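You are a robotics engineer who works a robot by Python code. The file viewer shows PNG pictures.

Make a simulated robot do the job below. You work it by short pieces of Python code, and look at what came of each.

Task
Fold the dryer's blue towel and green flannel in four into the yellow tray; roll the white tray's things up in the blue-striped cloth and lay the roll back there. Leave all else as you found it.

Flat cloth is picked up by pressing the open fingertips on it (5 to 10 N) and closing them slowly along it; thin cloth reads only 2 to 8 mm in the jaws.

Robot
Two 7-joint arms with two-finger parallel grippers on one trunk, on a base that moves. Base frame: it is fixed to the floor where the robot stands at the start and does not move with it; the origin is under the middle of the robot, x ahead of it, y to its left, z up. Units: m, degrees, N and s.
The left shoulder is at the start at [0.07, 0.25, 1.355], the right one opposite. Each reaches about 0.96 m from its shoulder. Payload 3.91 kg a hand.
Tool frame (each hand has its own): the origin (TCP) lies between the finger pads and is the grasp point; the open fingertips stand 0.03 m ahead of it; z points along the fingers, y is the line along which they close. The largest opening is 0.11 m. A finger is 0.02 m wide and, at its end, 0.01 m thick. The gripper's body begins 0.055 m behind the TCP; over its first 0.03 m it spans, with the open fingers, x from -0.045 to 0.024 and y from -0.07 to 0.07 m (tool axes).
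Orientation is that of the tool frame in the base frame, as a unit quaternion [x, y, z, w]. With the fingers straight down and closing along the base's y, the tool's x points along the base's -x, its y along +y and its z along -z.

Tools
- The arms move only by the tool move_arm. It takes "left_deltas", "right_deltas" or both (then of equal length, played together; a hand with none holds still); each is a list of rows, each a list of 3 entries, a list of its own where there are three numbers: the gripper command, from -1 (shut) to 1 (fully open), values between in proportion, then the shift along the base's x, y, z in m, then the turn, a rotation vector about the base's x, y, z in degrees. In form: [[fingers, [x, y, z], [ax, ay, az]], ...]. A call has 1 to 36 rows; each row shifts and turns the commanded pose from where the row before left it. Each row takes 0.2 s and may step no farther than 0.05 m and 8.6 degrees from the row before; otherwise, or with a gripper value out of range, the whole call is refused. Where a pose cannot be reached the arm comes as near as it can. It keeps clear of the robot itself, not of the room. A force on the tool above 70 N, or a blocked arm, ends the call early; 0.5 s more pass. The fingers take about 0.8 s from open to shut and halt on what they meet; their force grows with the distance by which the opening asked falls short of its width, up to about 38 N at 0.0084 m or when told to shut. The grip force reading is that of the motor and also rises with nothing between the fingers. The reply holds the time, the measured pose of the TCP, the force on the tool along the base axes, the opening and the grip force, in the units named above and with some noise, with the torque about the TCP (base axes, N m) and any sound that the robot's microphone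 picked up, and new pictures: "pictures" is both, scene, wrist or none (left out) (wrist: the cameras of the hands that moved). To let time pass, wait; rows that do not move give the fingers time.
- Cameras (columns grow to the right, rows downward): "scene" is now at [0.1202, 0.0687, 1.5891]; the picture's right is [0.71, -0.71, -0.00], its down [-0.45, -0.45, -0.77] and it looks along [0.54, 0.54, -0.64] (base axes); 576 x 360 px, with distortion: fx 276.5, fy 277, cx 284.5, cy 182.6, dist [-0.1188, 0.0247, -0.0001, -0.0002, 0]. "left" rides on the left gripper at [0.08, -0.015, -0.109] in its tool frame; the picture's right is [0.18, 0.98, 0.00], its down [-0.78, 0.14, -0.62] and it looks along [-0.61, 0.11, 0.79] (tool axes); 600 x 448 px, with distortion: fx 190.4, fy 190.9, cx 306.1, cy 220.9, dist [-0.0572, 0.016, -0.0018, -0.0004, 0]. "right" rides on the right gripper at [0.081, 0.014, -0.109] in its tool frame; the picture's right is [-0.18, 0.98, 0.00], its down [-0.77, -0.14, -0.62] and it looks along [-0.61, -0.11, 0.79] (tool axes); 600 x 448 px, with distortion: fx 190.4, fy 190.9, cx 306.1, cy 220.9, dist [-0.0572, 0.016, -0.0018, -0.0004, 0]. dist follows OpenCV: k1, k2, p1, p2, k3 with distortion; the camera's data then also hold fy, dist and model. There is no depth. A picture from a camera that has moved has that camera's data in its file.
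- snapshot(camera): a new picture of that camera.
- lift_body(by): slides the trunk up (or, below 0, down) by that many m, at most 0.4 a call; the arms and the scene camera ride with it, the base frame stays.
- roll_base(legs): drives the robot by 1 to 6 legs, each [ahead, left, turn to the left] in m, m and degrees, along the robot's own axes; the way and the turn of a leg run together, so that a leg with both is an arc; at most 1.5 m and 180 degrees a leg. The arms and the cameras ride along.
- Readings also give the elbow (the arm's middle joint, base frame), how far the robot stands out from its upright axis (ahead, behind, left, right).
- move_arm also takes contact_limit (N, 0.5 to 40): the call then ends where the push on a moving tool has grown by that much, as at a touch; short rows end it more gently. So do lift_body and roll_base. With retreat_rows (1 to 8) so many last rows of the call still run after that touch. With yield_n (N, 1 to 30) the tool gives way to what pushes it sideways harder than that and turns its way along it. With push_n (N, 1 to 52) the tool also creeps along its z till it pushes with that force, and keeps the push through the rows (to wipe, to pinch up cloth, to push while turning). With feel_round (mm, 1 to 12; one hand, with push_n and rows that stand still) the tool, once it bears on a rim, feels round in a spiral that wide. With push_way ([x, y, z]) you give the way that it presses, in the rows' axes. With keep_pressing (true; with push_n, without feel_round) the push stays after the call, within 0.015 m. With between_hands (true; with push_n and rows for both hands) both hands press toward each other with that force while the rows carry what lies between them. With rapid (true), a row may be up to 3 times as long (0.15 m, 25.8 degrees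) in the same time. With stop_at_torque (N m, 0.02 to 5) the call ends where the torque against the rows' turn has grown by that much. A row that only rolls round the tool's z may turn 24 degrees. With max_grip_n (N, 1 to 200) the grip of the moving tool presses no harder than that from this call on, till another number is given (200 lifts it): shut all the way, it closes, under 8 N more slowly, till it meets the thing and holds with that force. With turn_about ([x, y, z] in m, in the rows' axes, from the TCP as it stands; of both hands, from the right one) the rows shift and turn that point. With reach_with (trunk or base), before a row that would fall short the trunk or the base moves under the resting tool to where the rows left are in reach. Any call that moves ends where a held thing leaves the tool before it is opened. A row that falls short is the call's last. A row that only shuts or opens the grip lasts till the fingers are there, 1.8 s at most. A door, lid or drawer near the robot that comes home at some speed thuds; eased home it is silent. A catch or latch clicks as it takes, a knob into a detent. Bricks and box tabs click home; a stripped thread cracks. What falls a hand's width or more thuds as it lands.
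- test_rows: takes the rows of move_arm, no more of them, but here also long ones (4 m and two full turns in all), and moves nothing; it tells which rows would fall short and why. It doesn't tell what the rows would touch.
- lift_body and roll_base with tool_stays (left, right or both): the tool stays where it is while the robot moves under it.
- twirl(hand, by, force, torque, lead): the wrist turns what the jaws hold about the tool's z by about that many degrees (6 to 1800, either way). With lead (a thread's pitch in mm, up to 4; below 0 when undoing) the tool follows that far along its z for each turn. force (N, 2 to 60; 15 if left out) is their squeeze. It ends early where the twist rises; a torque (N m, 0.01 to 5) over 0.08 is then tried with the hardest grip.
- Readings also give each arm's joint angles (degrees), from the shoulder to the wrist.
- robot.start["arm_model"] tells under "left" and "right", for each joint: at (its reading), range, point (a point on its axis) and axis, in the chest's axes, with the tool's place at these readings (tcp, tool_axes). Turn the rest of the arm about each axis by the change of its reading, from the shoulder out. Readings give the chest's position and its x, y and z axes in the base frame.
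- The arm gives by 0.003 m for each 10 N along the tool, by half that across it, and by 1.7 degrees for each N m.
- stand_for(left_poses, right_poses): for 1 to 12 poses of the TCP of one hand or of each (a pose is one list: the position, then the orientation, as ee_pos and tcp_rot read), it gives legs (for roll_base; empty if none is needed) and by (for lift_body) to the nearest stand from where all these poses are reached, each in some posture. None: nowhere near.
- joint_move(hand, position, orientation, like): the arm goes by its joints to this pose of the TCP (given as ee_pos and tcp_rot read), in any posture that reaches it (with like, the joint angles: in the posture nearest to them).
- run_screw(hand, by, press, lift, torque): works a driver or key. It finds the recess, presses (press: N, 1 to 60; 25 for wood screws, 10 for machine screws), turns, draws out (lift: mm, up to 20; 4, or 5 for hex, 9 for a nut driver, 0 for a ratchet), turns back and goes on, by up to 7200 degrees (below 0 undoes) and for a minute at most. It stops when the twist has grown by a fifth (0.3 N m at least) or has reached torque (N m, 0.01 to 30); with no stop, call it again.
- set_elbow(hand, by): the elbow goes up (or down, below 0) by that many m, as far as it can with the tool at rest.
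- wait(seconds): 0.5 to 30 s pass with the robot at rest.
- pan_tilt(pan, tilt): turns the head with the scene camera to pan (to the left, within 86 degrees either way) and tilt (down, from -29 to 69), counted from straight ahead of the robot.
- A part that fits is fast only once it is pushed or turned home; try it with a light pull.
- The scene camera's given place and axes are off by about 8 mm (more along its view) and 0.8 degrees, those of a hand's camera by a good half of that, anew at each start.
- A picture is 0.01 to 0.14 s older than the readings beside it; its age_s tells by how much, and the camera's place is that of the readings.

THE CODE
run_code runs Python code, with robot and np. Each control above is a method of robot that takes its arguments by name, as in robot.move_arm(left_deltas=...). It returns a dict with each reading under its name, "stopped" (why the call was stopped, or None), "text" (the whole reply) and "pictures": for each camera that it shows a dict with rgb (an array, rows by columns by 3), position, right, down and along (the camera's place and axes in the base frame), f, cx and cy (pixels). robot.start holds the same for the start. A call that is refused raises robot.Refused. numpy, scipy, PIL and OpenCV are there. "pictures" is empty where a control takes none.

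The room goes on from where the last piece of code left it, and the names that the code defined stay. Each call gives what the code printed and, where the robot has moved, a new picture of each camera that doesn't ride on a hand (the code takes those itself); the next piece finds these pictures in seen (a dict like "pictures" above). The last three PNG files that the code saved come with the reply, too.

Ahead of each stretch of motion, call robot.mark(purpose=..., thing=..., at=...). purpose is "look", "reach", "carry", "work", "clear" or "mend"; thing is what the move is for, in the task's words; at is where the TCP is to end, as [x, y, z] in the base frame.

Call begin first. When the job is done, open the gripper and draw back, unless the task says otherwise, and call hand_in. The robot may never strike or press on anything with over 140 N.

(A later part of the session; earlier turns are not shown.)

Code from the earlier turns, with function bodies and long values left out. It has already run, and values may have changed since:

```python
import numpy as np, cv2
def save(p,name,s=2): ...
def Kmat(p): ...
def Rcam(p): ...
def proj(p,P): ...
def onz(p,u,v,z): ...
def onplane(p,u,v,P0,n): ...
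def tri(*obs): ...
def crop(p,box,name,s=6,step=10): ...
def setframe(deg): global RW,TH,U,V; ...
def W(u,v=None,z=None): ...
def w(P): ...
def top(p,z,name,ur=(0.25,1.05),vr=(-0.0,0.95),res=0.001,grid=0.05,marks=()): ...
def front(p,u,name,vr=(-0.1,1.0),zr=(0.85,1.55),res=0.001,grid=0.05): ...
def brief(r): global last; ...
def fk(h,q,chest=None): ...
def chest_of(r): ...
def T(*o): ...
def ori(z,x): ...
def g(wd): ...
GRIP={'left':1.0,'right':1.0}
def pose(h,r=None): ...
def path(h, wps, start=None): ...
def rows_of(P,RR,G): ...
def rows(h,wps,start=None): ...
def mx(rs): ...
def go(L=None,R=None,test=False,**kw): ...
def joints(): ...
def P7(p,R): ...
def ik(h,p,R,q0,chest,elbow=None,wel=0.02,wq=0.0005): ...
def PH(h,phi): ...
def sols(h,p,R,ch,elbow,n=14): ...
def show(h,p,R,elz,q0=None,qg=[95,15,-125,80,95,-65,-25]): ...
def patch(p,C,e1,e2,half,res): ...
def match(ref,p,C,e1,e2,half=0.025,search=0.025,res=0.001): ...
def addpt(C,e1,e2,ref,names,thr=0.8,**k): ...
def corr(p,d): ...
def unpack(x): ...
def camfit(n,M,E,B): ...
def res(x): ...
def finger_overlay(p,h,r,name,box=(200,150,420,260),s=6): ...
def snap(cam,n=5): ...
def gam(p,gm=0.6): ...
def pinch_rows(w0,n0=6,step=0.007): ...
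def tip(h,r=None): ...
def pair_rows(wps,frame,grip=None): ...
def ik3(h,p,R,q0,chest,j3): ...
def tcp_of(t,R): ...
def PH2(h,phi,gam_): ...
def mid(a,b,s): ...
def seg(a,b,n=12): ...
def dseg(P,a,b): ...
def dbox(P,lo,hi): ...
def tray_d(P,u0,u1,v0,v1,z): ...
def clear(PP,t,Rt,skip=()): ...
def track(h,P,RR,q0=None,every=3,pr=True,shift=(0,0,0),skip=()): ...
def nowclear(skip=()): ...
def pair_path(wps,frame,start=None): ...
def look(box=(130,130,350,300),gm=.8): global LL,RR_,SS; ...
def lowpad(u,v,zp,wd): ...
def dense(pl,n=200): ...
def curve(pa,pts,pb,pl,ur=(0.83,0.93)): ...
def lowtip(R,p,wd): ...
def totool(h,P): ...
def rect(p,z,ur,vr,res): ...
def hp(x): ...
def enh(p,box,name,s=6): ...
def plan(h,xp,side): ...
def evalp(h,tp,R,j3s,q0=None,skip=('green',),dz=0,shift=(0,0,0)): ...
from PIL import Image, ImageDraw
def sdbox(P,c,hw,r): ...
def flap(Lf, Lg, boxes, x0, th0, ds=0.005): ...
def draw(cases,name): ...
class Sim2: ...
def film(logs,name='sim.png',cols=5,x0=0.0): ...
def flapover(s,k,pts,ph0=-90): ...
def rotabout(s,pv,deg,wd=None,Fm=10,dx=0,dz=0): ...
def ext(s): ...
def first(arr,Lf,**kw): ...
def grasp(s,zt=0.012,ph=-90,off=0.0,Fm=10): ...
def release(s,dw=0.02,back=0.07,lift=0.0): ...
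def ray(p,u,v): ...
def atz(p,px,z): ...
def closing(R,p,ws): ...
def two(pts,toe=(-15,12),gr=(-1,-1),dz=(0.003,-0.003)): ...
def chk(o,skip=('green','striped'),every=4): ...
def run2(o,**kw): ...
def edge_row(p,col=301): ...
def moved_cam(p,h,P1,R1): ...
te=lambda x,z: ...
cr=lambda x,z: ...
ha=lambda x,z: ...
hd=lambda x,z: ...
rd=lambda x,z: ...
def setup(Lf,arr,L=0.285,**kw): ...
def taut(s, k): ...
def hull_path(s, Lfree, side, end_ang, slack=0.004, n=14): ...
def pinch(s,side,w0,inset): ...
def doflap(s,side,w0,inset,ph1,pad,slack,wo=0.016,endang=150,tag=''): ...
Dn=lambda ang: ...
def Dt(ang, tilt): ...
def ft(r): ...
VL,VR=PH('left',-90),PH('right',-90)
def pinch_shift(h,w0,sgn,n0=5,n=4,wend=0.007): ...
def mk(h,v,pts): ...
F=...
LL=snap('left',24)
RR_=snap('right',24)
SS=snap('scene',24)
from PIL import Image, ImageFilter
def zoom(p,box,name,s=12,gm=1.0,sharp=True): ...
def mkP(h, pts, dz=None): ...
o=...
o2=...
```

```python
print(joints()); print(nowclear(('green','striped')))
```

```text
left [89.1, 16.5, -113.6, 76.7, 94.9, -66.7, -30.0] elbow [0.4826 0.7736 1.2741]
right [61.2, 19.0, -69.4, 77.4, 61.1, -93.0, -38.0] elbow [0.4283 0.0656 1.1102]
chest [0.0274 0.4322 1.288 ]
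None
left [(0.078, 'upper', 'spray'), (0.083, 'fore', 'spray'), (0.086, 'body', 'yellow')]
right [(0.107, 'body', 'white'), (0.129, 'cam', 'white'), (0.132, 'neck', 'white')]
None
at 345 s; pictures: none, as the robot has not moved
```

```python
oo={'left':o['left']+mkP('left',[(0.548,0.512,0.860,-50,0.04,3),(0.568,0.512,0.861,-50,0.04,3),(0.572,0.512,0.885,-50,0.002,3),(0.58,0.508,0.915,-80,0.002,5),(0.62,0.506,0.885,-120,0.002,8)]),
    'right':o['right']+mkP('right',[(0.548,0.324,0.860,-50,0.04,3),(0.568,0.324,0.861,-50,0.04,3),(0.572,0.324,0.885,-50,0.002,3),(0.58,0.328,0.915,-80,0.002,5),(0.62,0.33,0.885,-120,0.002,8)])}
for dz in (0,0.04,0.07):
    print('dz',dz)
    for h in ('left',):
        P,RR,G=path(h,oo[h]); track(h,P,RR,skip=('green','striped'),every=11,shift=(0,0,dz))
R=PH('left',-50)
evalp('left',(0.563,0.512,0.875),R,(-115,-125,-135,-145),q0=[86,25,-124,119,27,-75,27],skip=('green','striped'))
```

```text
dz 0
left 11 [  84   24 -125  116   24  -74   28] 0.000 el [0.46 0.83 1.24] [(0.023, 'upper', 'spray'), (0.027, 'fore', 'spray')]
left 22 [  91   26 -115  105   74  -64   -5] 0.000 el [0.46 0.84 1.29] [(0.071, 'fore', 'spray'), (0.073, 'upper', 'spray')]
left 30 [  80   13 -106   59  112  -90  -47] 0.000 el [0.48 0.75 1.21] [(0.031, 'body', 'yellow'), (0.05, 'upper', 'spray')]
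  worst (0.023, 'upper', 'spray')
dz 0.04
left 11 [  79   24 -125  112   20  -73   28] 0.000 el [0.46 0.82 1.24] [(0.034, 'upper', 'spray'), (0.037, 'fore', 'spray')]
left 22 [  88   25 -117  102   70  -62   -5] 0.000 el [0.47 0.83 1.3 ] [(0.086, 'fore', 'spray'), (0.089, 'upper', 'spray')]
left 30 [  76   11 -106   54  111  -88  -49] 0.000 el [0.48 0.73 1.23] [(0.031, 'body', 'yellow'), (0.058, 'cam', 'yellow')]
  worst (0.031, 'body', 'yellow')
dz 0.07
left 11 [  75   23 -126  108   17  -71   29] 0.000 el [0.46 0.82 1.25] [(0.043, 'upper', 'spray'), (0.045, 'body', 'dryer')]
left 22 [  85   24 -118   99   68  -60   -4] 0.000 el [0.47 0.82 1.31] [(0.096, 'fore', 'spray'), (0.098, 'body', 'yellow')]
left 30 [  73    9 -107   50  109  -87  -51] 0.000 el [0.48 0.72 1.24] [(0.031, 'body', 'yellow'), (0.058, 'cam', 'yellow')]
  worst (0.031, 'body', 'yellow')
left [0.563 0.512 0.875] [  75   29 -115  116   21  -78   19] 0.000 el [0.44 0.85 1.19] [(-0.011, 'upper', 'spray'), (-0.006, 'fore', 'spray'), (0.045, 'body', 'dryer')]
left [0.563 0.512 0.875] [  84   24 -125  116   24  -74   28] 0.000 el [0.47 0.83 1.24] [(0.024, 'upper', 'spray'), (0.028, 'fore', 'spray'), (0.045, 'body', 'dryer')]
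left [0.563 0.512 0.875] [  92   18 -135  116   27  -69   38] 0.000 el [0.48 0.78 1.29] [(0.045, 'body', 'dryer'), (0.083, 'upper', 'spray'), (0.084, 'fore', 'spray')]
left [0.563 0.512 0.875] [ 100    9 -145  116   29  -63   50] 0.000 el [0.49 0.73 1.34] [(0.045, 'body', 'dryer'), (0.095, 'neck', 'dryer'), (0.101, 'cam', 'dryer')]
at 345 s; pictures: none, as the robot has not moved
```

```python
robot.mark(purpose='mend',thing='blue-striped cloth: take the folded-back hem by its edge',at=list(W(*o['left'][-1][0])))
r=robot.set_elbow(hand='left',by=0.035); brief(r); joints()
for h in ('left',):
    P,RR,G=path(h,oo[h]); track(h,P,RR,skip=('green','striped'),every=11)
r=run2(o); joints(); nowclear(('green','striped'))
look()
```

```text
t=346.0 stopped=None
 left room [0.6754 0.4891 0.9354] F [ 0.1  0.4 -0.1] w=0.0162 g=0.0
 right room [0.6756 0.3464 0.9278] F [-0.3  0.1 -0.3] w=0.0162 g=0.1
left [94.6, 13.6, -123.1, 76.7, 103.2, -60.3, -31.2] elbow [0.487 0.756 1.308]
right [61.4, 19.0, -69.5, 77.4, 61.2, -93.0, -37.9] elbow [0.4283 0.0656 1.1102]
chest [0.0277 0.432  1.2871]
left 11 [  91   19 -133  116   27  -70   36] 0.000 el [0.48 0.79 1.28] [(0.045, 'body', 'dryer'), (0.071, 'upper', 'spray')]
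left 22 [  99   22 -125  105   78  -56   -3] 0.000 el [0.47 0.81 1.33] [(0.098, 'body', 'yellow'), (0.114, 'fore', 'spray')]
left 30 [  83   12 -114   59  119  -87  -48] 0.000 el [0.49 0.74 1.23] [(0.031, 'body', 'yellow'), (0.058, 'cam', 'yellow')]
  worst (0.031, 'body', 'yellow')
t=348.1 stopped=None
 left room [0.542  0.5113 0.9234] F [ 0.6  0.1 -0.2] w=0.0397 g=0.2
 right room [0.5412 0.3237 0.9199] F [-0.3 -0.2 -0.4] w=0.0402 g=0.1
left [89.8, 22.5, -128.2, 119.3, 27.6, -73.4, 31.7] elbow [0.4705 0.8163 1.2759]
right [47.7, 35.8, -80.9, 120.1, 13.1, -85.2, -8.9] elbow [ 0.3369 -0.0386  1.066 ]
chest [0.026  0.432  1.2895]
left [(0.065, 'fore', 'spray'), (0.065, 'upper', 'spray'), (0.072, 'body', 'dryer')]
right [(0.069, 'body', 'dryer'), (0.119, 'neck', 'dryer'), (0.124, 'cam', 'dryer')]
at 348 s; pictures: scene, l.png, r.png, s.png
```

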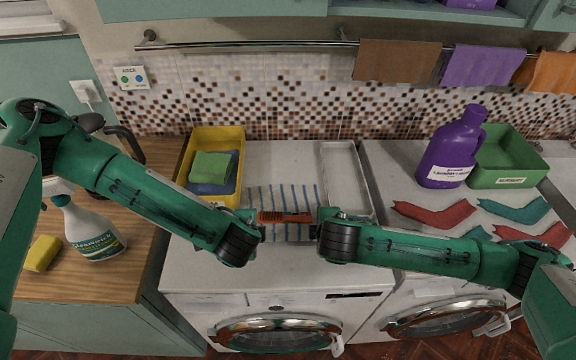

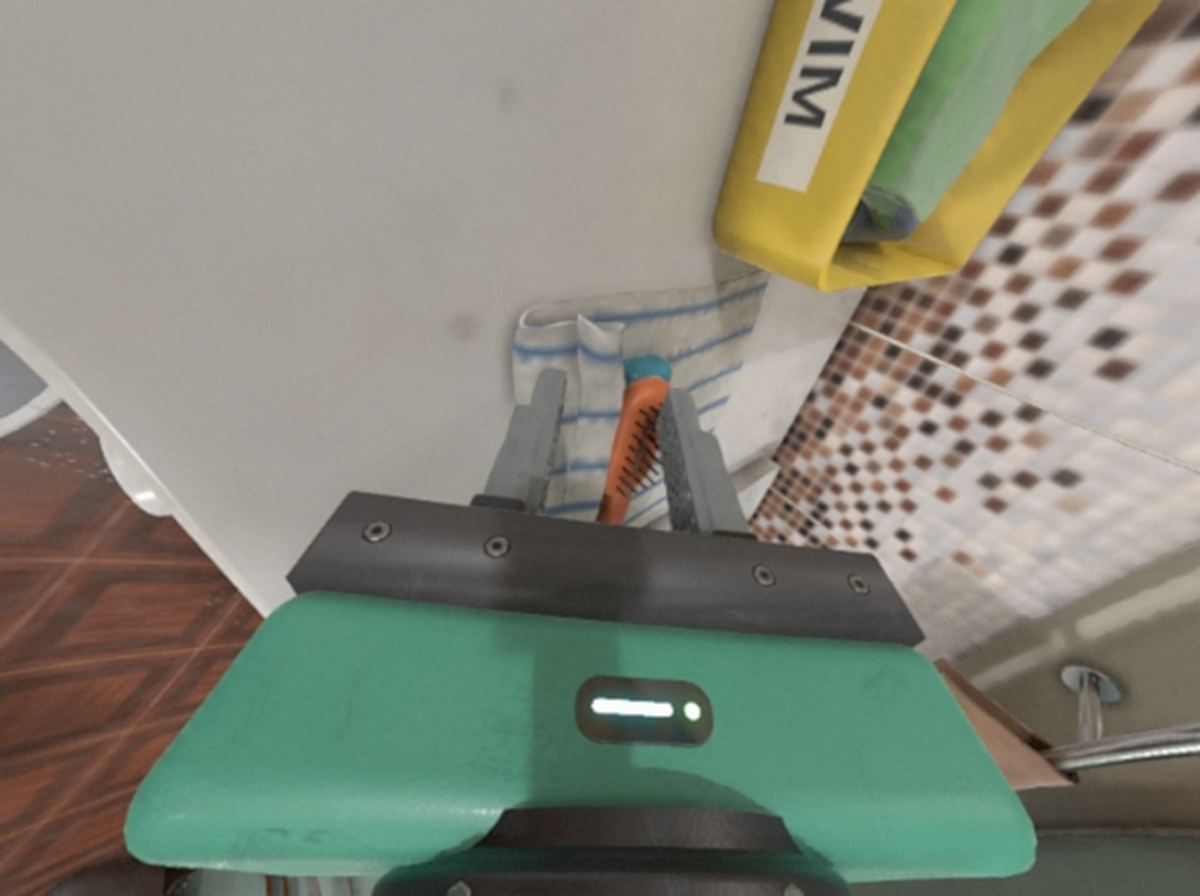

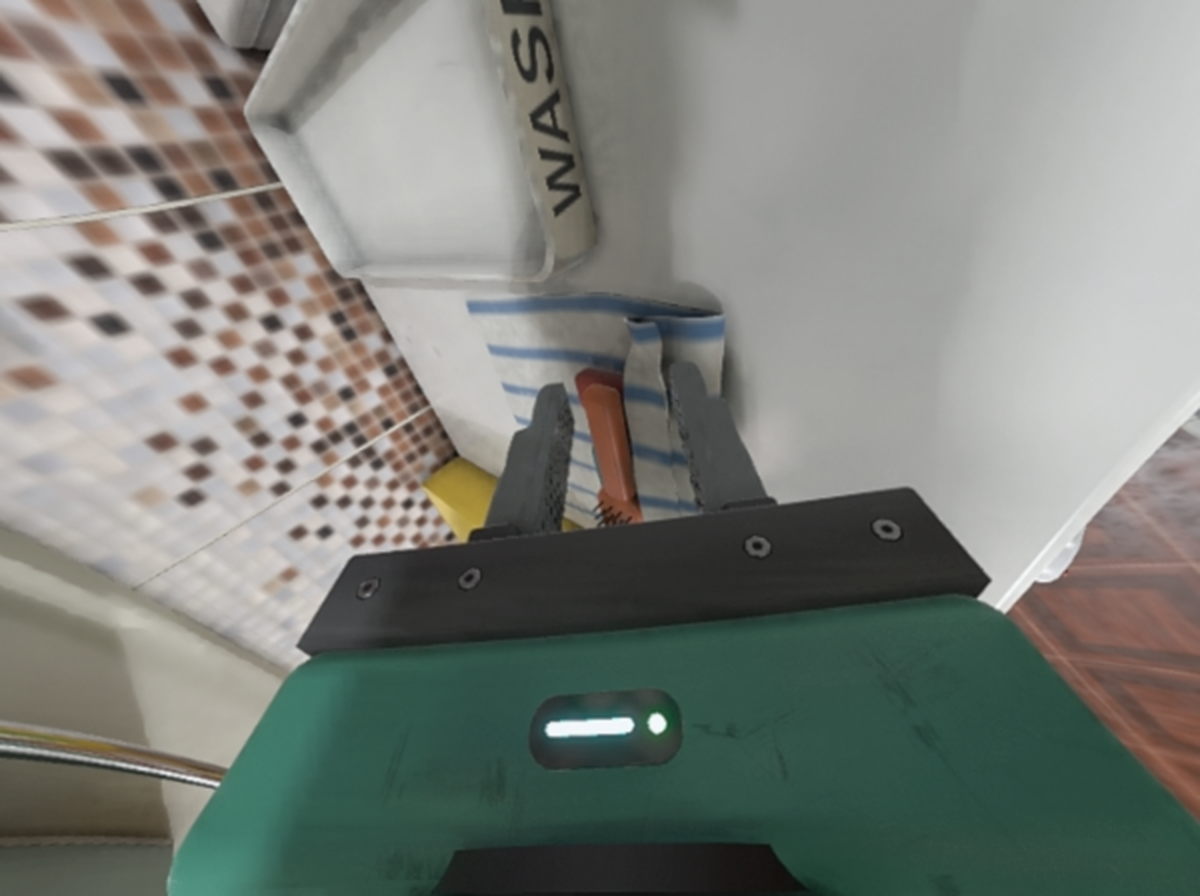

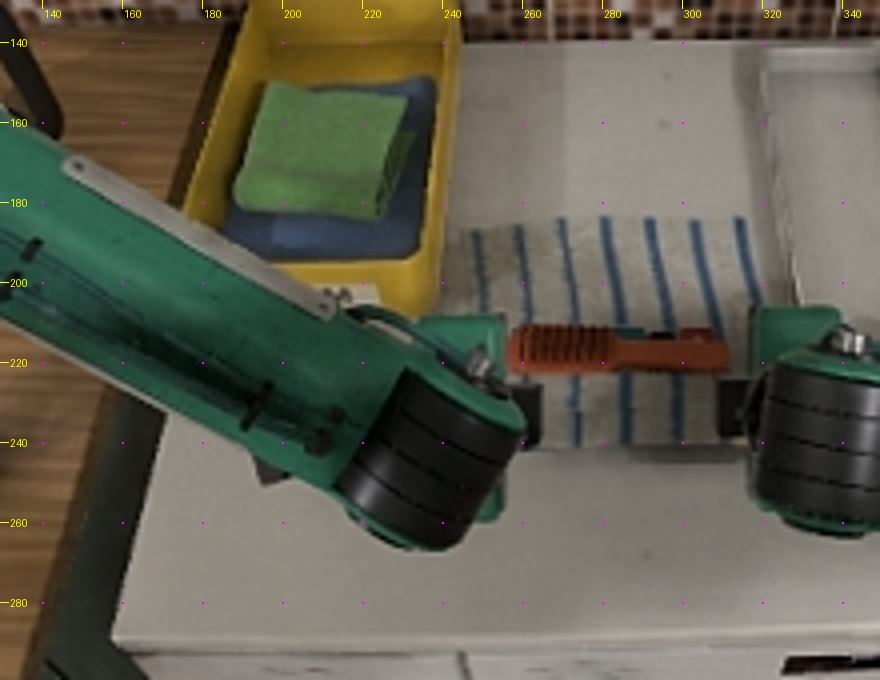

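```python
LLp,RRp=LL,RR_
LL=snap('left',20); RR_=snap('right',20)
def zoomg(p,box,name,s=11,gm=1.0):
    zoom(p,box,name,s,gm); im=Image.open(name); d=ImageDraw.Draw(im); x0,y0,x1,y1=box
    for x in range((x0//10+1)*10,x1,10):
        X=(x-x0+.5)*s; d.line([(X,0),(X,8)],fill=(255,0,0)); d.text((X+2,8),str(x),fill=(255,0,0))
        for y in range((y0//10+1)*10,y1,10):
            Y=(y-y0+.5)*s; d.ellipse([X-1,Y-1,X+1,Y+1],fill=(255,0,255))
    for y in range((y0//10+1)*10,y1,10):
        Y=(y-y0+.5)*s; d.line([(0,Y),(8,Y)],fill=(255,0,0)); d.text((10,Y-5),str(y),fill=(255,0,0))
    im.save(name)
zoomg(LL,(248,140,338,250),'l.png',9)
zoomg(RR_,(285,135,375,245),'r.png',9,0.8)
```

```text
at 348 s; pictures: l.png, r.png
```

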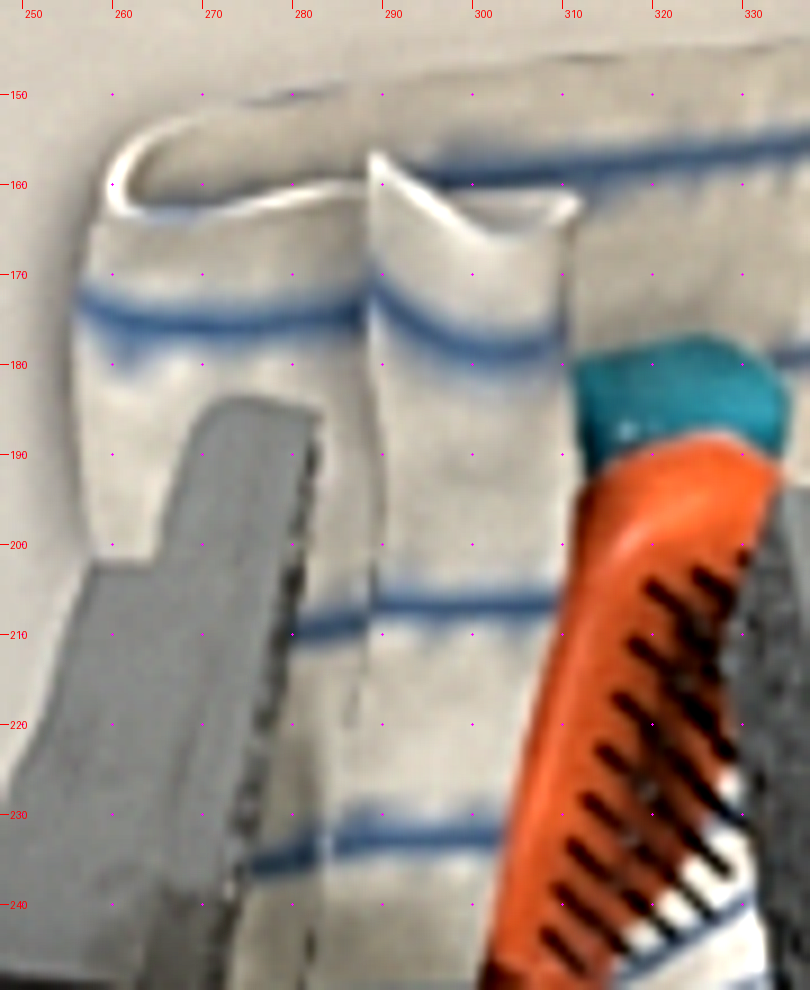

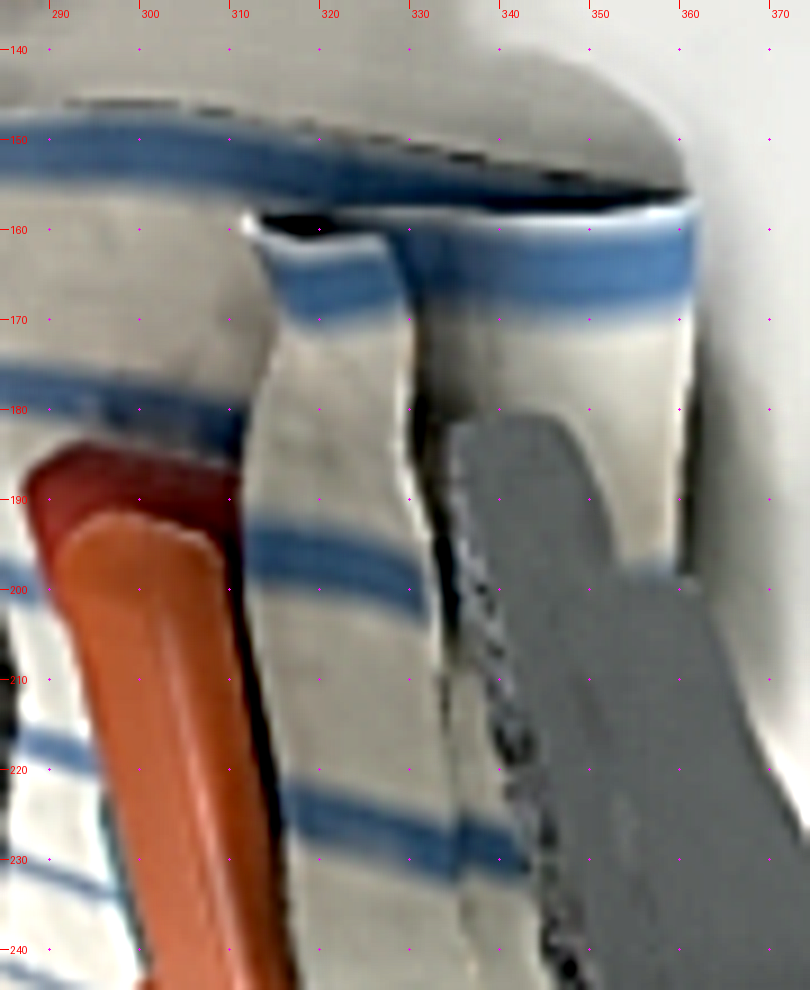

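```python
for k,v in {'L corner':[(LLp,173.3,104),(LL,289,156.5)],'L s1 edge':[(LLp,179.5,130),(LL,288.5,172)],'L s2 edge':[(LLp,185.5,164.5),(LL,289,207)],'L apex':[(LLp,206,118),(LL,311.5,162)],'L s1 apex':[(LLp,205,133),(LL,310,177.5)],'L arch':[(LLp,176,113),(LL,301,165.5)],
 'R corner':[(RRp,431.5,113),(RR_,327,161)],'R s7 edge':[(RRp,438,121.5),(RR_,329.5,168)],'R s6 edge':[(RRp,438,153.5),(RR_,332,198)],'R apex':[(RRp,406,118.5),(RR_,312,159)],'R s6 in':[(RRp,437.5,161),(RR_,332,203.5)]}.items(): print(k,T(*v))
def Ppt(h,wd):
    p,R=pose(h); t=tip(h); y=w(R.apply([0,1,0])); y=y if y[0]>0 else -y
    return t-y*wd/2
for h,c in (('left',LL),('right',RR_)):
    P=Ppt(h,0.04); print(h,P,[np.round(proj(c,W(*(P+np.array([0,s,0])))),1) for s in (-0.01,0.01)])
```

```text
L corner (array([0.4617, 0.5925, 0.9945]), [0.0, 0.0])
L s1 edge (array([0.4617, 0.5925, 0.9945]), [0.0, 0.0])
L s2 edge (array([0.4617, 0.5925, 0.9945]), [0.0, 0.0])
L apex (array([0.4617, 0.5925, 0.9945]), [0.0, 0.0])
L s1 apex (array([0.4617, 0.5925, 0.9945]), [0.0, 0.0])
L arch (array([0.4617, 0.5925, 0.9945]), [0.0, 0.0])
R corner (array([0.4638, 0.2427, 0.9959]), [0.0, 0.0])
R s7 edge (array([0.4638, 0.2427, 0.9959]), [0.0, 0.0])
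R s6 edge (array([0.4638, 0.2427, 0.9959]), [0.0, 0.0])
R apex (array([0.4638, 0.2427, 0.9959]), [0.0, 0.0])
R s6 in (array([0.4638, 0.2427, 0.9959]), [0.0, 0.0])
left [0.546  0.5111 0.8876] [array([[282.2, 204.2]]), array([[284.9, 183.2]])]
right [0.5449 0.3239 0.884 ] [array([[332.6, 179.9]]), array([[334.8, 200.9]])]
at 348 s; pictures: none, as the robot has not moved
```

```python
def recam(c,h,p_old,R_old):
    p,R=pose(h); D=R_old*R.inv(); d=dict(c)
    d['position']=W(*p_old)+D.apply(np.array(c['position'])-W(*p))
    for k in ('right','down','along'): d[k]=D.apply(np.array(c[k]))
    return d
LLp=recam(LL,'left',(0.6751,0.4891,0.9354),VL); RRp=recam(RR_,'right',(0.6753,0.346,0.9278),VR)
for k,v in {'L corner':[(LLp,173.3,104),(LL,289,156.5)],'L s1 edge':[(LLp,179.5,130),(LL,288.5,172)],'L s2 edge':[(LLp,185.5,164.5),(LL,289,207)],'L apex':[(LLp,206,118),(LL,311.5,162)],'L s1 apex':[(LLp,205,133),(LL,310,177.5)],'L arch':[(LLp,176,113),(LL,301,165.5)],
 'L fold':[(LLp,153,105.5),(LL,260,160)],
 'R corner':[(RRp,431.5,113),(RR_,327,161)],'R s7 edge':[(RRp,438,121.5),(RR_,329.5,168)],'R s6 edge':[(RRp,438,153.5),(RR_,332,198)],'R apex':[(RRp,406,118.5),(RR_,312,159)],'R s6 in':[(RRp,437.5,161),(RR_,332,203.5)],
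 'R box':[(RRp,352,166),(RR_,287,187)],'R handle':[(RRp,400,162),(RR_,300,191.5)]}.items(): print(k,T(*v))
```

```text
L corner (array([0.5593, 0.535 , 0.8716]), [0.0002, 0.0002])
L s1 edge (array([0.5612, 0.5182, 0.8718]), [0.0026, 0.0026])
L s2 edge (array([0.5626, 0.4872, 0.8776]), [0.0004, 0.0004])
L apex (array([0.5846, 0.5288, 0.8736]), [0.0003, 0.0003])
L s1 apex (array([0.5833, 0.5164, 0.8769]), [0.0017, 0.0017])
L arch (array([0.5655, 0.5307, 0.8812]), [0.0001, 0.0001])
L fold (array([0.5372, 0.5301, 0.8631]), [0.0009, 0.0009])
R corner (array([0.5655, 0.3092, 0.8612]), [0.0008, 0.0008])
R s7 edge (array([0.561 , 0.3148, 0.8647]), [0.0001, 0.0001])
R s6 edge (array([0.5577, 0.3415, 0.8703]), [0.0008, 0.0008])
R apex (array([0.5852, 0.3105, 0.8587]), [0.0007, 0.0007])
R s6 in (array([0.5576, 0.3476, 0.8715]), [0.0004, 0.0004])
R box (array([0.6319, 0.3478, 0.8599]), [0.0035, 0.0035])
R handle (array([0.5939, 0.3404, 0.876 ]), [0.0001, 0.0001])
at 348 s; pictures: none, as the robot has not moved
```

```python
o={'left':mkP('left',[(0.547,0.5125,0.872,-50,0.04,2,GRIP['left']),(0.552,0.5125,0.8625,-50,0.04,3,GRIP['left'])],dz=0),
   'right':mkP('right',[(0.545,0.325,0.868,-50,0.04,2,GRIP['right']),(0.550,0.325,0.858,-50,0.04,3,GRIP['right'])],dz=0)}
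robot.mark(purpose='mend',thing='blue-striped cloth: fingers under the hem',at=list(W(*o['left'][-1][0])))
r=run2(o,contact_limit=2.5)
LL=snap('left',12); RR_=snap('right',12)
zoomg(LL,(245,140,345,250),'l.png',9)
zoomg(RR_,(275,135,375,245),'r.png',9,0.8)
print(Ppt('left',0.04),Ppt('right',0.04)); nowclear(('green','striped'))
```

```text
t=349.8 stopped=None
 left room [0.5476 0.5127 0.8988] F [ 0.5  0.1 -0.2] w=0.0397 g=0.0
 right room [0.5461 0.325  0.8936] F [-0.7 -0.4 -0.5] w=0.0402 g=0.1
[0.5516 0.5129 0.863 ] [0.5501 0.3249 0.8578]
left [(0.033, 'upper', 'spray'), (0.036, 'fore', 'spray'), (0.047, 'body', 'dryer')]
right [(0.042, 'body', 'dryer'), (0.092, 'neck', 'dryer'), (0.098, 'cam', 'dryer')]
at 350 s; pictures: scene, l.png, r.png
```

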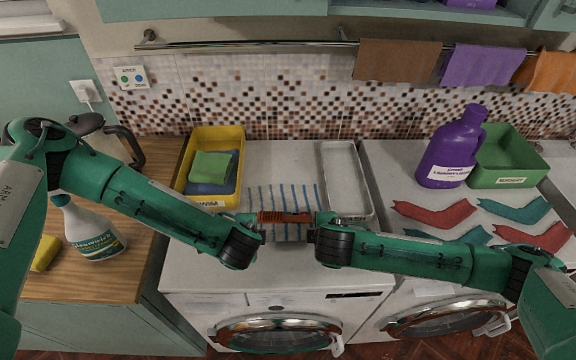

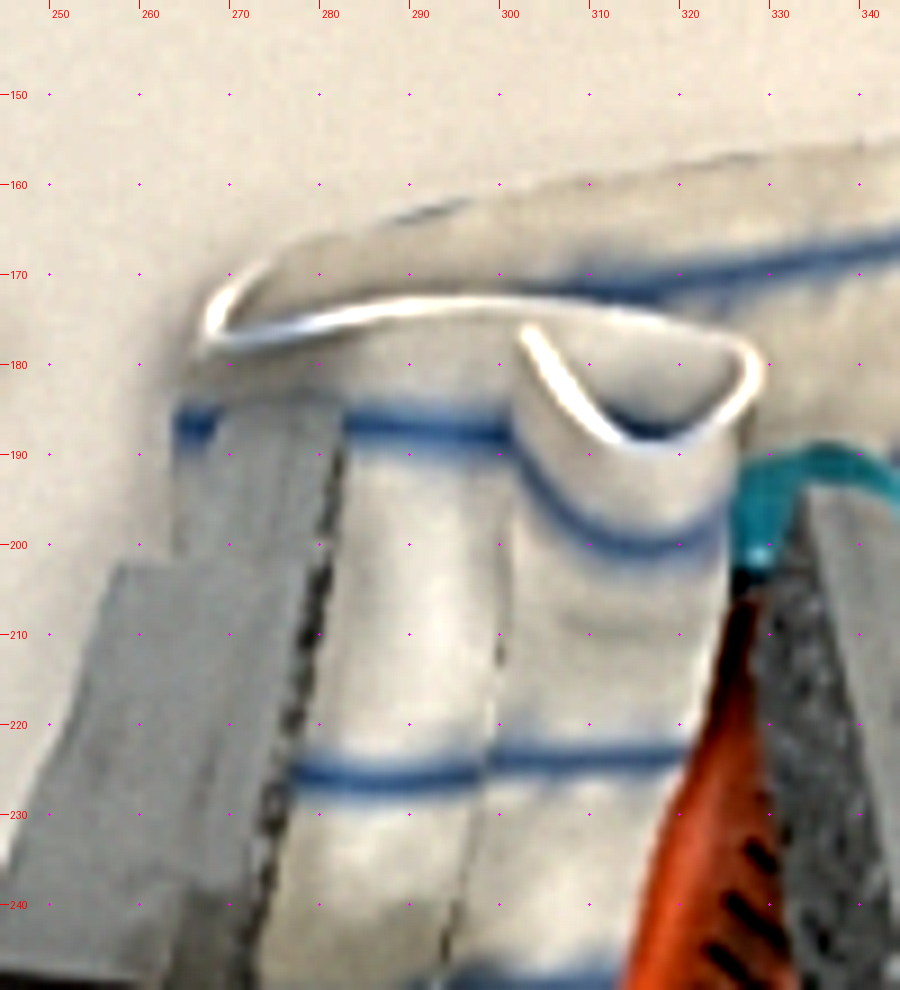

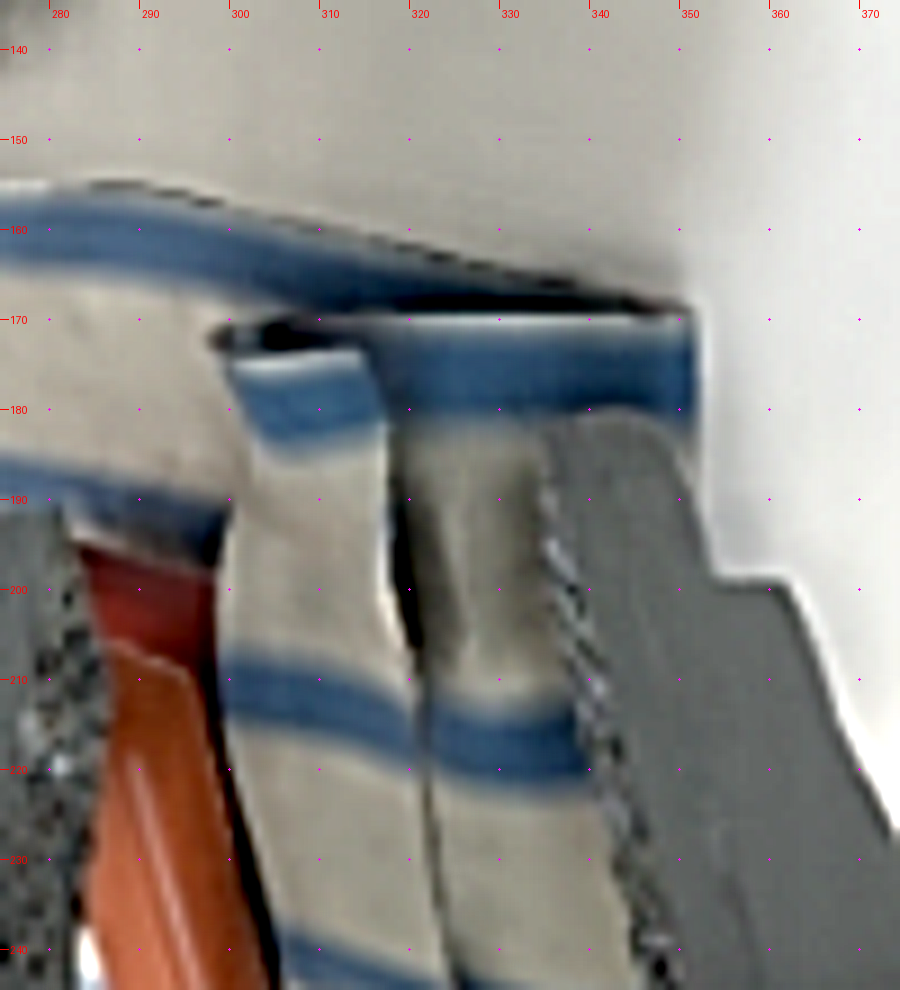

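```python
o={'left':mkP('left',[(0.5615,0.513,0.8615,-50,0.04,3,GRIP['left'])],dz=0),
   'right':mkP('right',[(0.560,0.3255,0.8565,-50,0.04,3,GRIP['right'])],dz=0)}
r=run2(o,contact_limit=2.5)
LL=snap('left',12); RR_=snap('right',12)
zoomg(LL,(245,140,345,250),'l.png',9)
zoomg(RR_,(275,135,375,245),'r.png',9,0.8)
print(Ppt('left',0.04),Ppt('right',0.04)); nowclear(('green','striped'))
```

```text
t=350.8 stopped=None
 left room [0.5583 0.5131 0.8969] F [0.4 0.1 0.1] w=0.0397 g=0.1
 right room [0.5563 0.3253 0.8927] F [-0.5 -0.1 -0.3] w=0.0402 g=0.2
[0.5622 0.5132 0.8611] [0.5602 0.3251 0.8569]
left [(0.033, 'upper', 'spray'), (0.036, 'fore', 'spray'), (0.046, 'body', 'dryer')]
right [(0.041, 'body', 'dryer'), (0.091, 'neck', 'dryer'), (0.097, 'cam', 'dryer')]
at 351 s; pictures: scene, l.png, r.png
```

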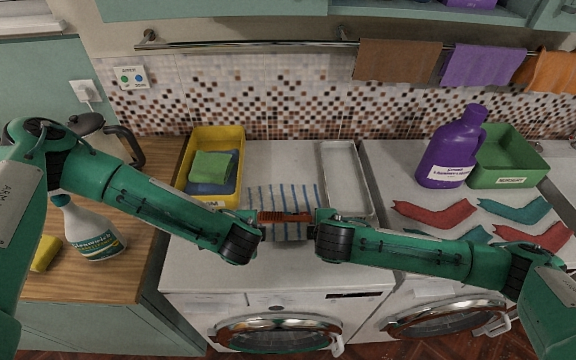

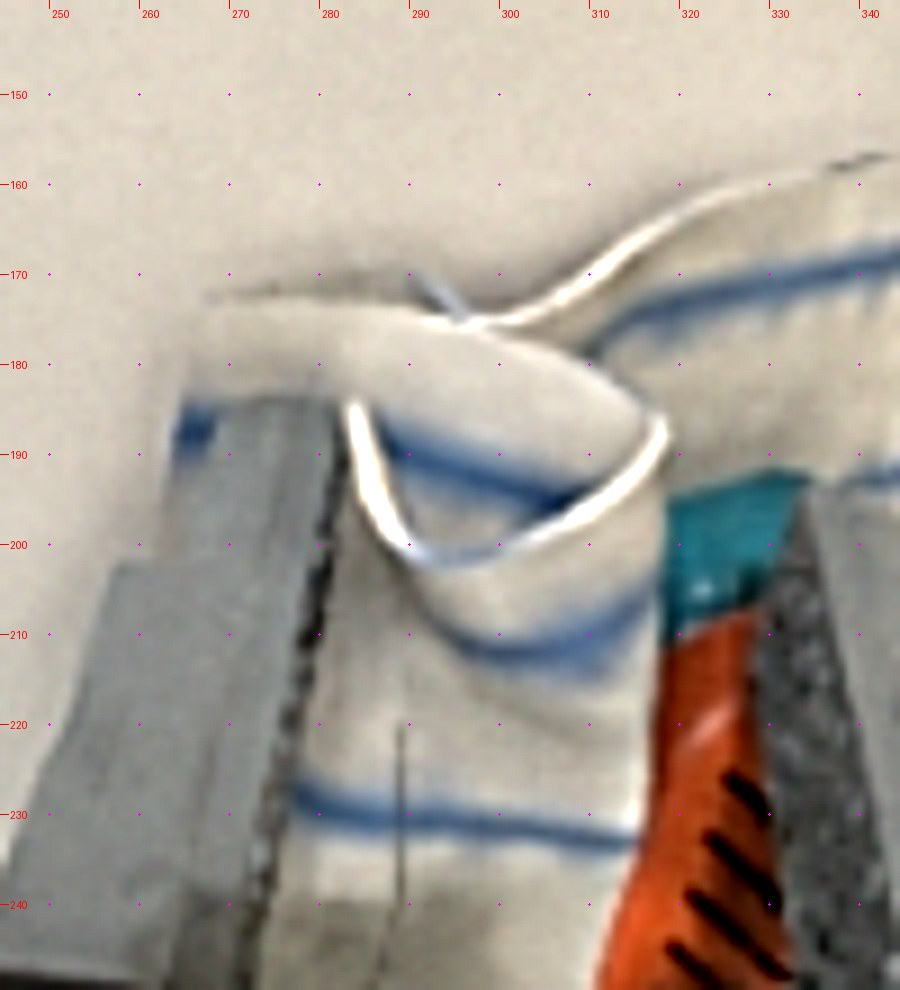

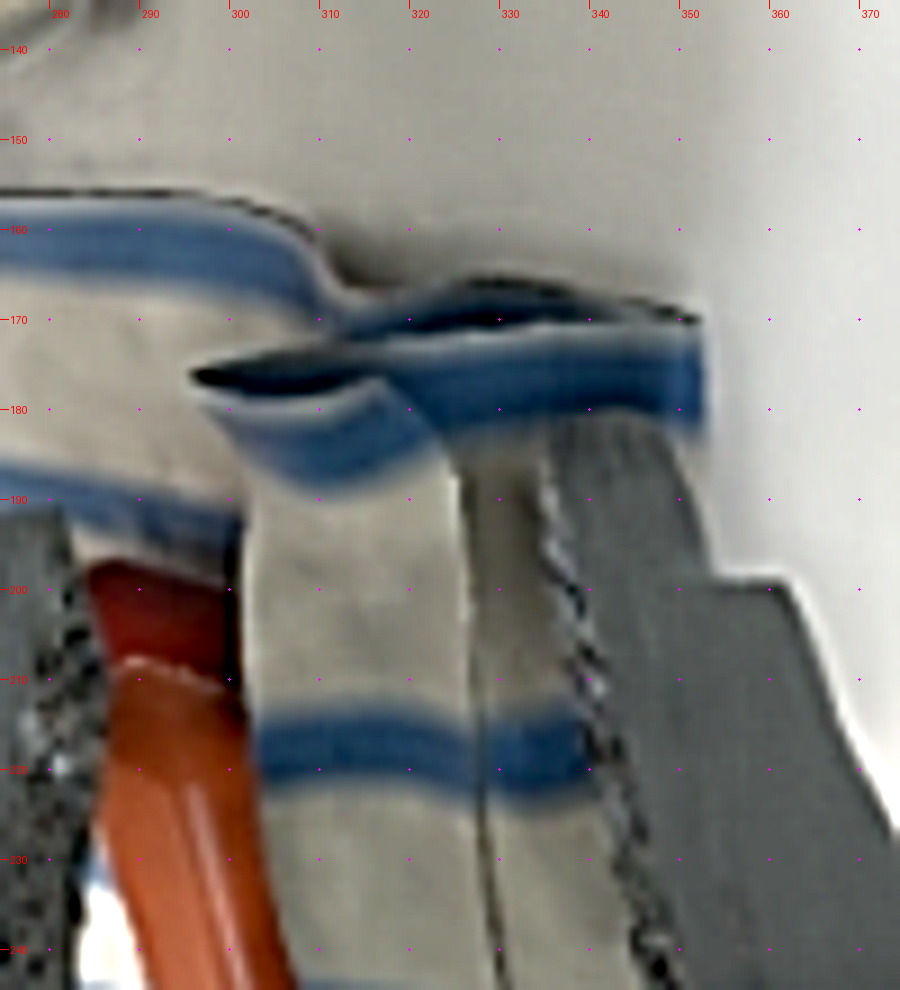

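```python
o={'left':mkP('left',[(0.568,0.512,0.8635,-50,0.04,2,GRIP['left']),(0.570,0.511,0.877,-50,0.04,3,GRIP['left'])],dz=0),
   'right':mkP('right',[(0.567,0.326,0.859,-50,0.04,2,GRIP['right']),(0.570,0.327,0.872,-50,0.04,3,GRIP['right'])],dz=0)}
r=run2(o,contact_limit=3)
LL=snap('left',12); RR_=snap('right',12)
zoomg(LL,(245,140,345,250),'l.png',9)
zoomg(RR_,(275,135,375,245),'r.png',9,0.8)
print(Ppt('left',0.04),Ppt('right',0.04)); nowclear(('green','striped'))
```

```text
t=352.4 stopped=None
 left room [0.5656 0.5107 0.9131] F [ 0.3  0.2 -0.1] w=0.0397 g=0.1
 right room [0.566  0.3269 0.9071] F [-0.6 -0.4 -0.6] w=0.0402 g=0.1
[0.5695 0.5108 0.8773] [0.5699 0.327  0.8713]
left [(0.043, 'upper', 'spray'), (0.044, 'fore', 'spray'), (0.061, 'body', 'dryer')]
right [(0.055, 'body', 'dryer'), (0.105, 'body', 'white'), (0.105, 'neck', 'dryer')]
at 353 s; pictures: scene, l.png, r.png
```

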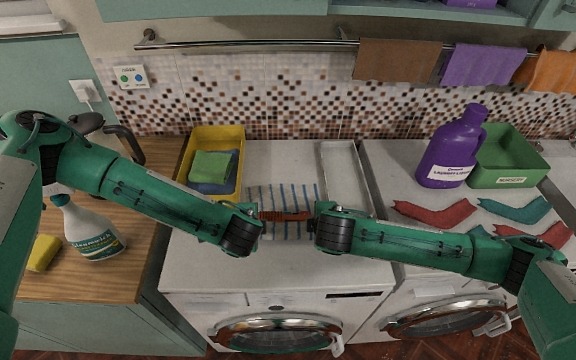

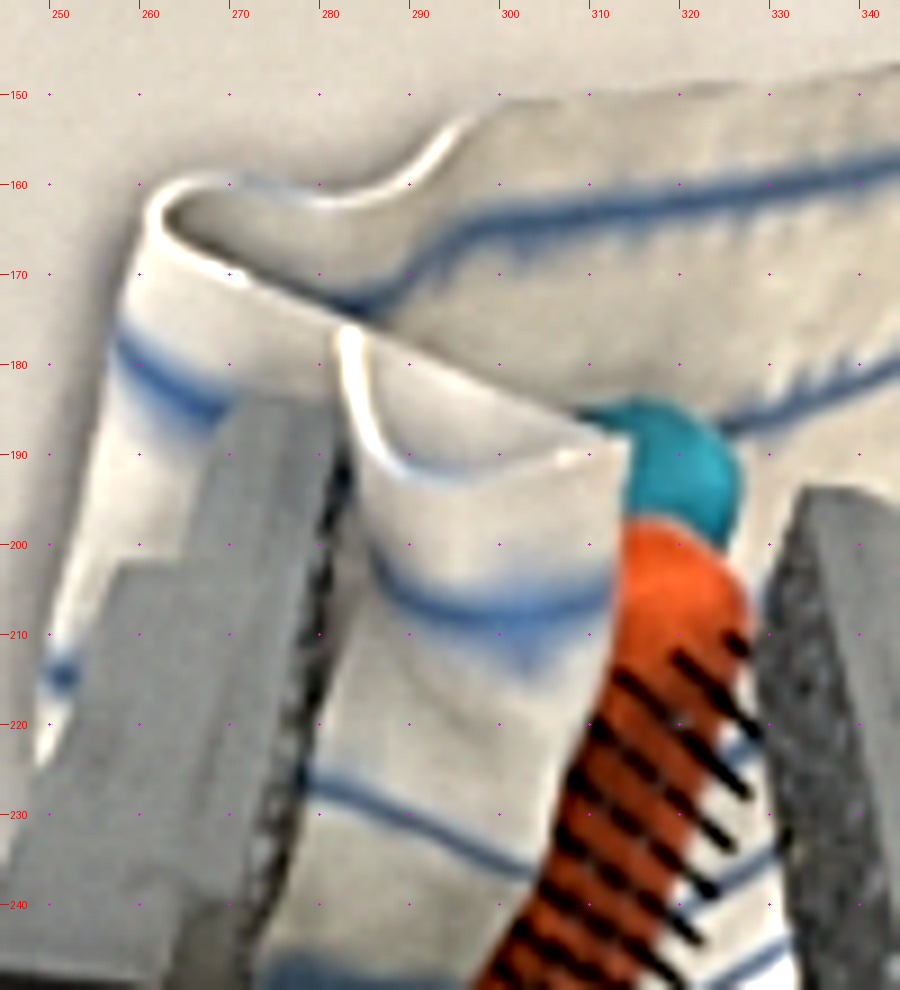

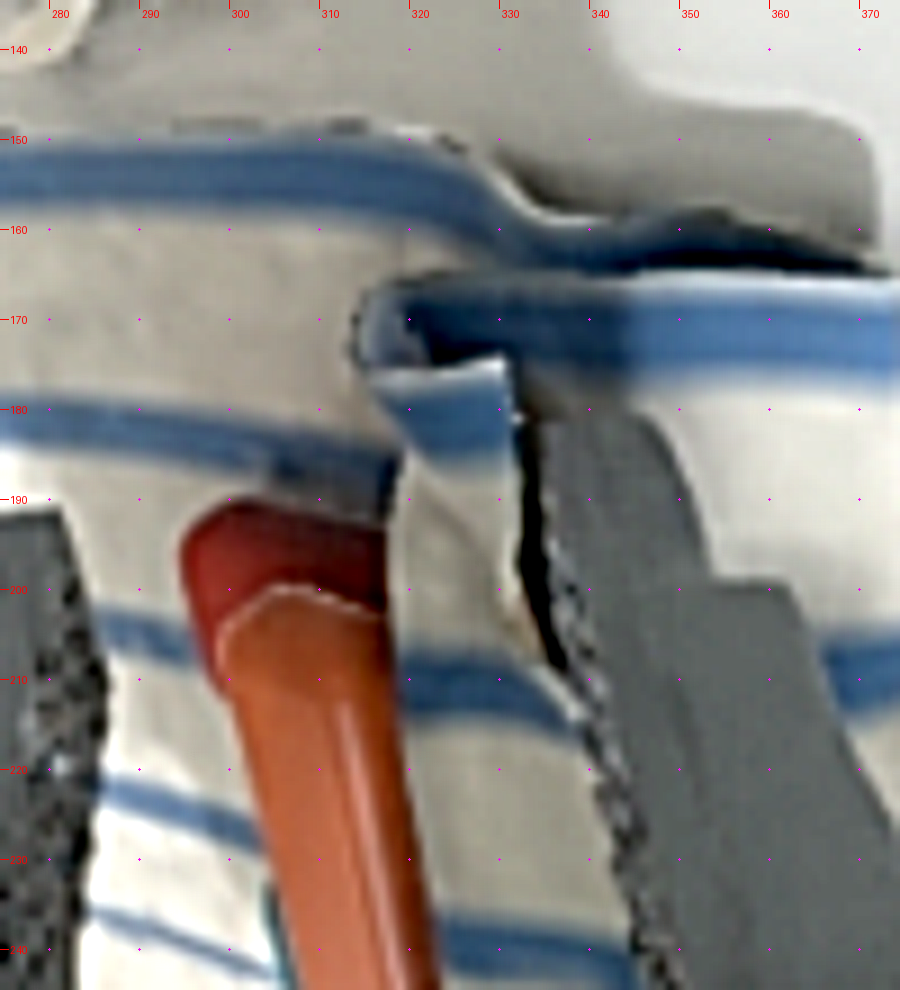

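```python
def pj(c,p): return np.round(proj(c,W(*p))[0],1)
for k,p in {'s2 edge':(0.5626,0.4872,0.8776),'s2 apex':(0.583,0.484,0.882),'s1 edge':(0.5612,0.518,0.872),'s1 apex':(0.5833,0.5164,0.877),'apex':(0.5846,0.5288,0.8736),'corner':(0.5593,0.535,0.8716)}.items(): print('L',k,pj(LL,p))
for k,p in {'s6 edge':(0.5577,0.3445,0.871),'s6 apex':(0.583,0.344,0.873),'s7 edge':(0.561,0.3148,0.8647),'apex':(0.5852,0.3105,0.8587),'corner':(0.5655,0.3092,0.8612)}.items(): print('R',k,pj(RR_,p))
a=np.array([0.643,0,-0.766]); n=np.array([0.766,0,0.643])
for h,c in (('left',LL),('right',RR_)):
    P=Ppt(h,0.04)
    for da in (0.01,0,-0.01,-0.02): print(h,da,[pj(c,P+a*da+np.array([0,s,0])+n*dn) for dn in (0,0.02) for s in (-0.01,0.01)])
```

```text
L s2 edge [274. 219.]
L s2 apex [295.  218.2]
L s1 edge [271.6 184.8]
L s1 apex [297.1 184.6]
L apex [298. 169.]
L corner [270.6 164.3]
R s6 edge [348.2 211. ]
R s6 apex [322.6 204.4]
R s7 edge [346.9 174.8]
R apex [325.3 162.8]
R corner [343.7 165.5]
left 0.01 [array([283.1, 197.9]), array([285.6, 177.4]), array([305.1, 201.3]), array([309.2, 181.3])]
left 0 [array([281.9, 204. ]), array([284.4, 182.9]), array([305. , 207.4]), array([309.3, 186.9])]
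left -0.01 [array([280.6, 210.7]), array([283.2, 189. ]), array([305. , 214.2]), array([309.5, 193.1])]
left -0.02 [array([279.2, 218.1]), array([281.8, 195.8]), array([304.9, 221.8]), array([309.6, 200.1])]
right 0.01 [array([331.5, 173.9]), array([333.7, 194.4]), array([307.9, 177.8]), array([311.7, 197.8])]
right 0 [array([332.9, 179.3]), array([335.1, 200.4]), array([308.1, 183.4]), array([312. , 203.9])]
right -0.01 [array([334.4, 185.3]), array([336.6, 207. ]), array([308.2, 189.6]), array([312.4, 210.7])]
right -0.02 [array([336.1, 192.1]), array([338.3, 214.4]), array([308.4, 196.4]), array([312.8, 218.1])]
at 353 s; pictures: none, as the robot has not moved
```

```python
o={'left':mkP('left',[(0.568,0.510,0.882,-41,0.034,2),(0.5675,0.510,0.884,-40,0.020,3),(0.5675,0.510,0.884,-40,0.020,1)],dz=0),
   'right':mkP('right',[(0.570,0.327,0.873,-48,0.026,2),(0.570,0.327,0.874,-48,0.006,3),(0.570,0.327,0.874,-48,0.002,1,-1.0)],dz=0)}
chk(o,every=6)
r=run2(o)
LL=snap('left',12); RR_=snap('right',12)
zoomg(LL,(255,140,355,250),'l.png',9)
zoomg(RR_,(265,135,365,245),'r.png',9,0.8)
nowclear(('green','striped'))
```

```text
left 6 [  83   23 -127  117   14  -80   33] 0.000 el [0.47 0.82 1.23] [(0.024, 'upper', 'spray'), (0.029, 'fore', 'spray')]
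  worst (0.024, 'upper', 'spray')
right 6 [ 47  34 -83 116   9 -82  -8] 0.000 el [ 0.34 -0.03  1.06] [(0.041, 'body', 'dryer'), (0.091, 'neck', 'dryer')]
  worst (0.041, 'body', 'dryer')
t=354.0 stopped=None
 left room [0.5513 0.5102 0.911 ] F [ 0.7 -0.2 -0.1] w=0.0197 g=0.2
 right room [0.5505 0.3265 0.8973] F [-0.3 -0.3 -0.2] w=0.0019 g=34.9
left [(0.027, 'upper', 'spray'), (0.032, 'fore', 'spray'), (0.044, 'body', 'dryer')]
right [(0.042, 'body', 'dryer'), (0.093, 'neck', 'dryer'), (0.098, 'cam', 'dryer')]
at 354 s; pictures: scene, l.png, r.png
```

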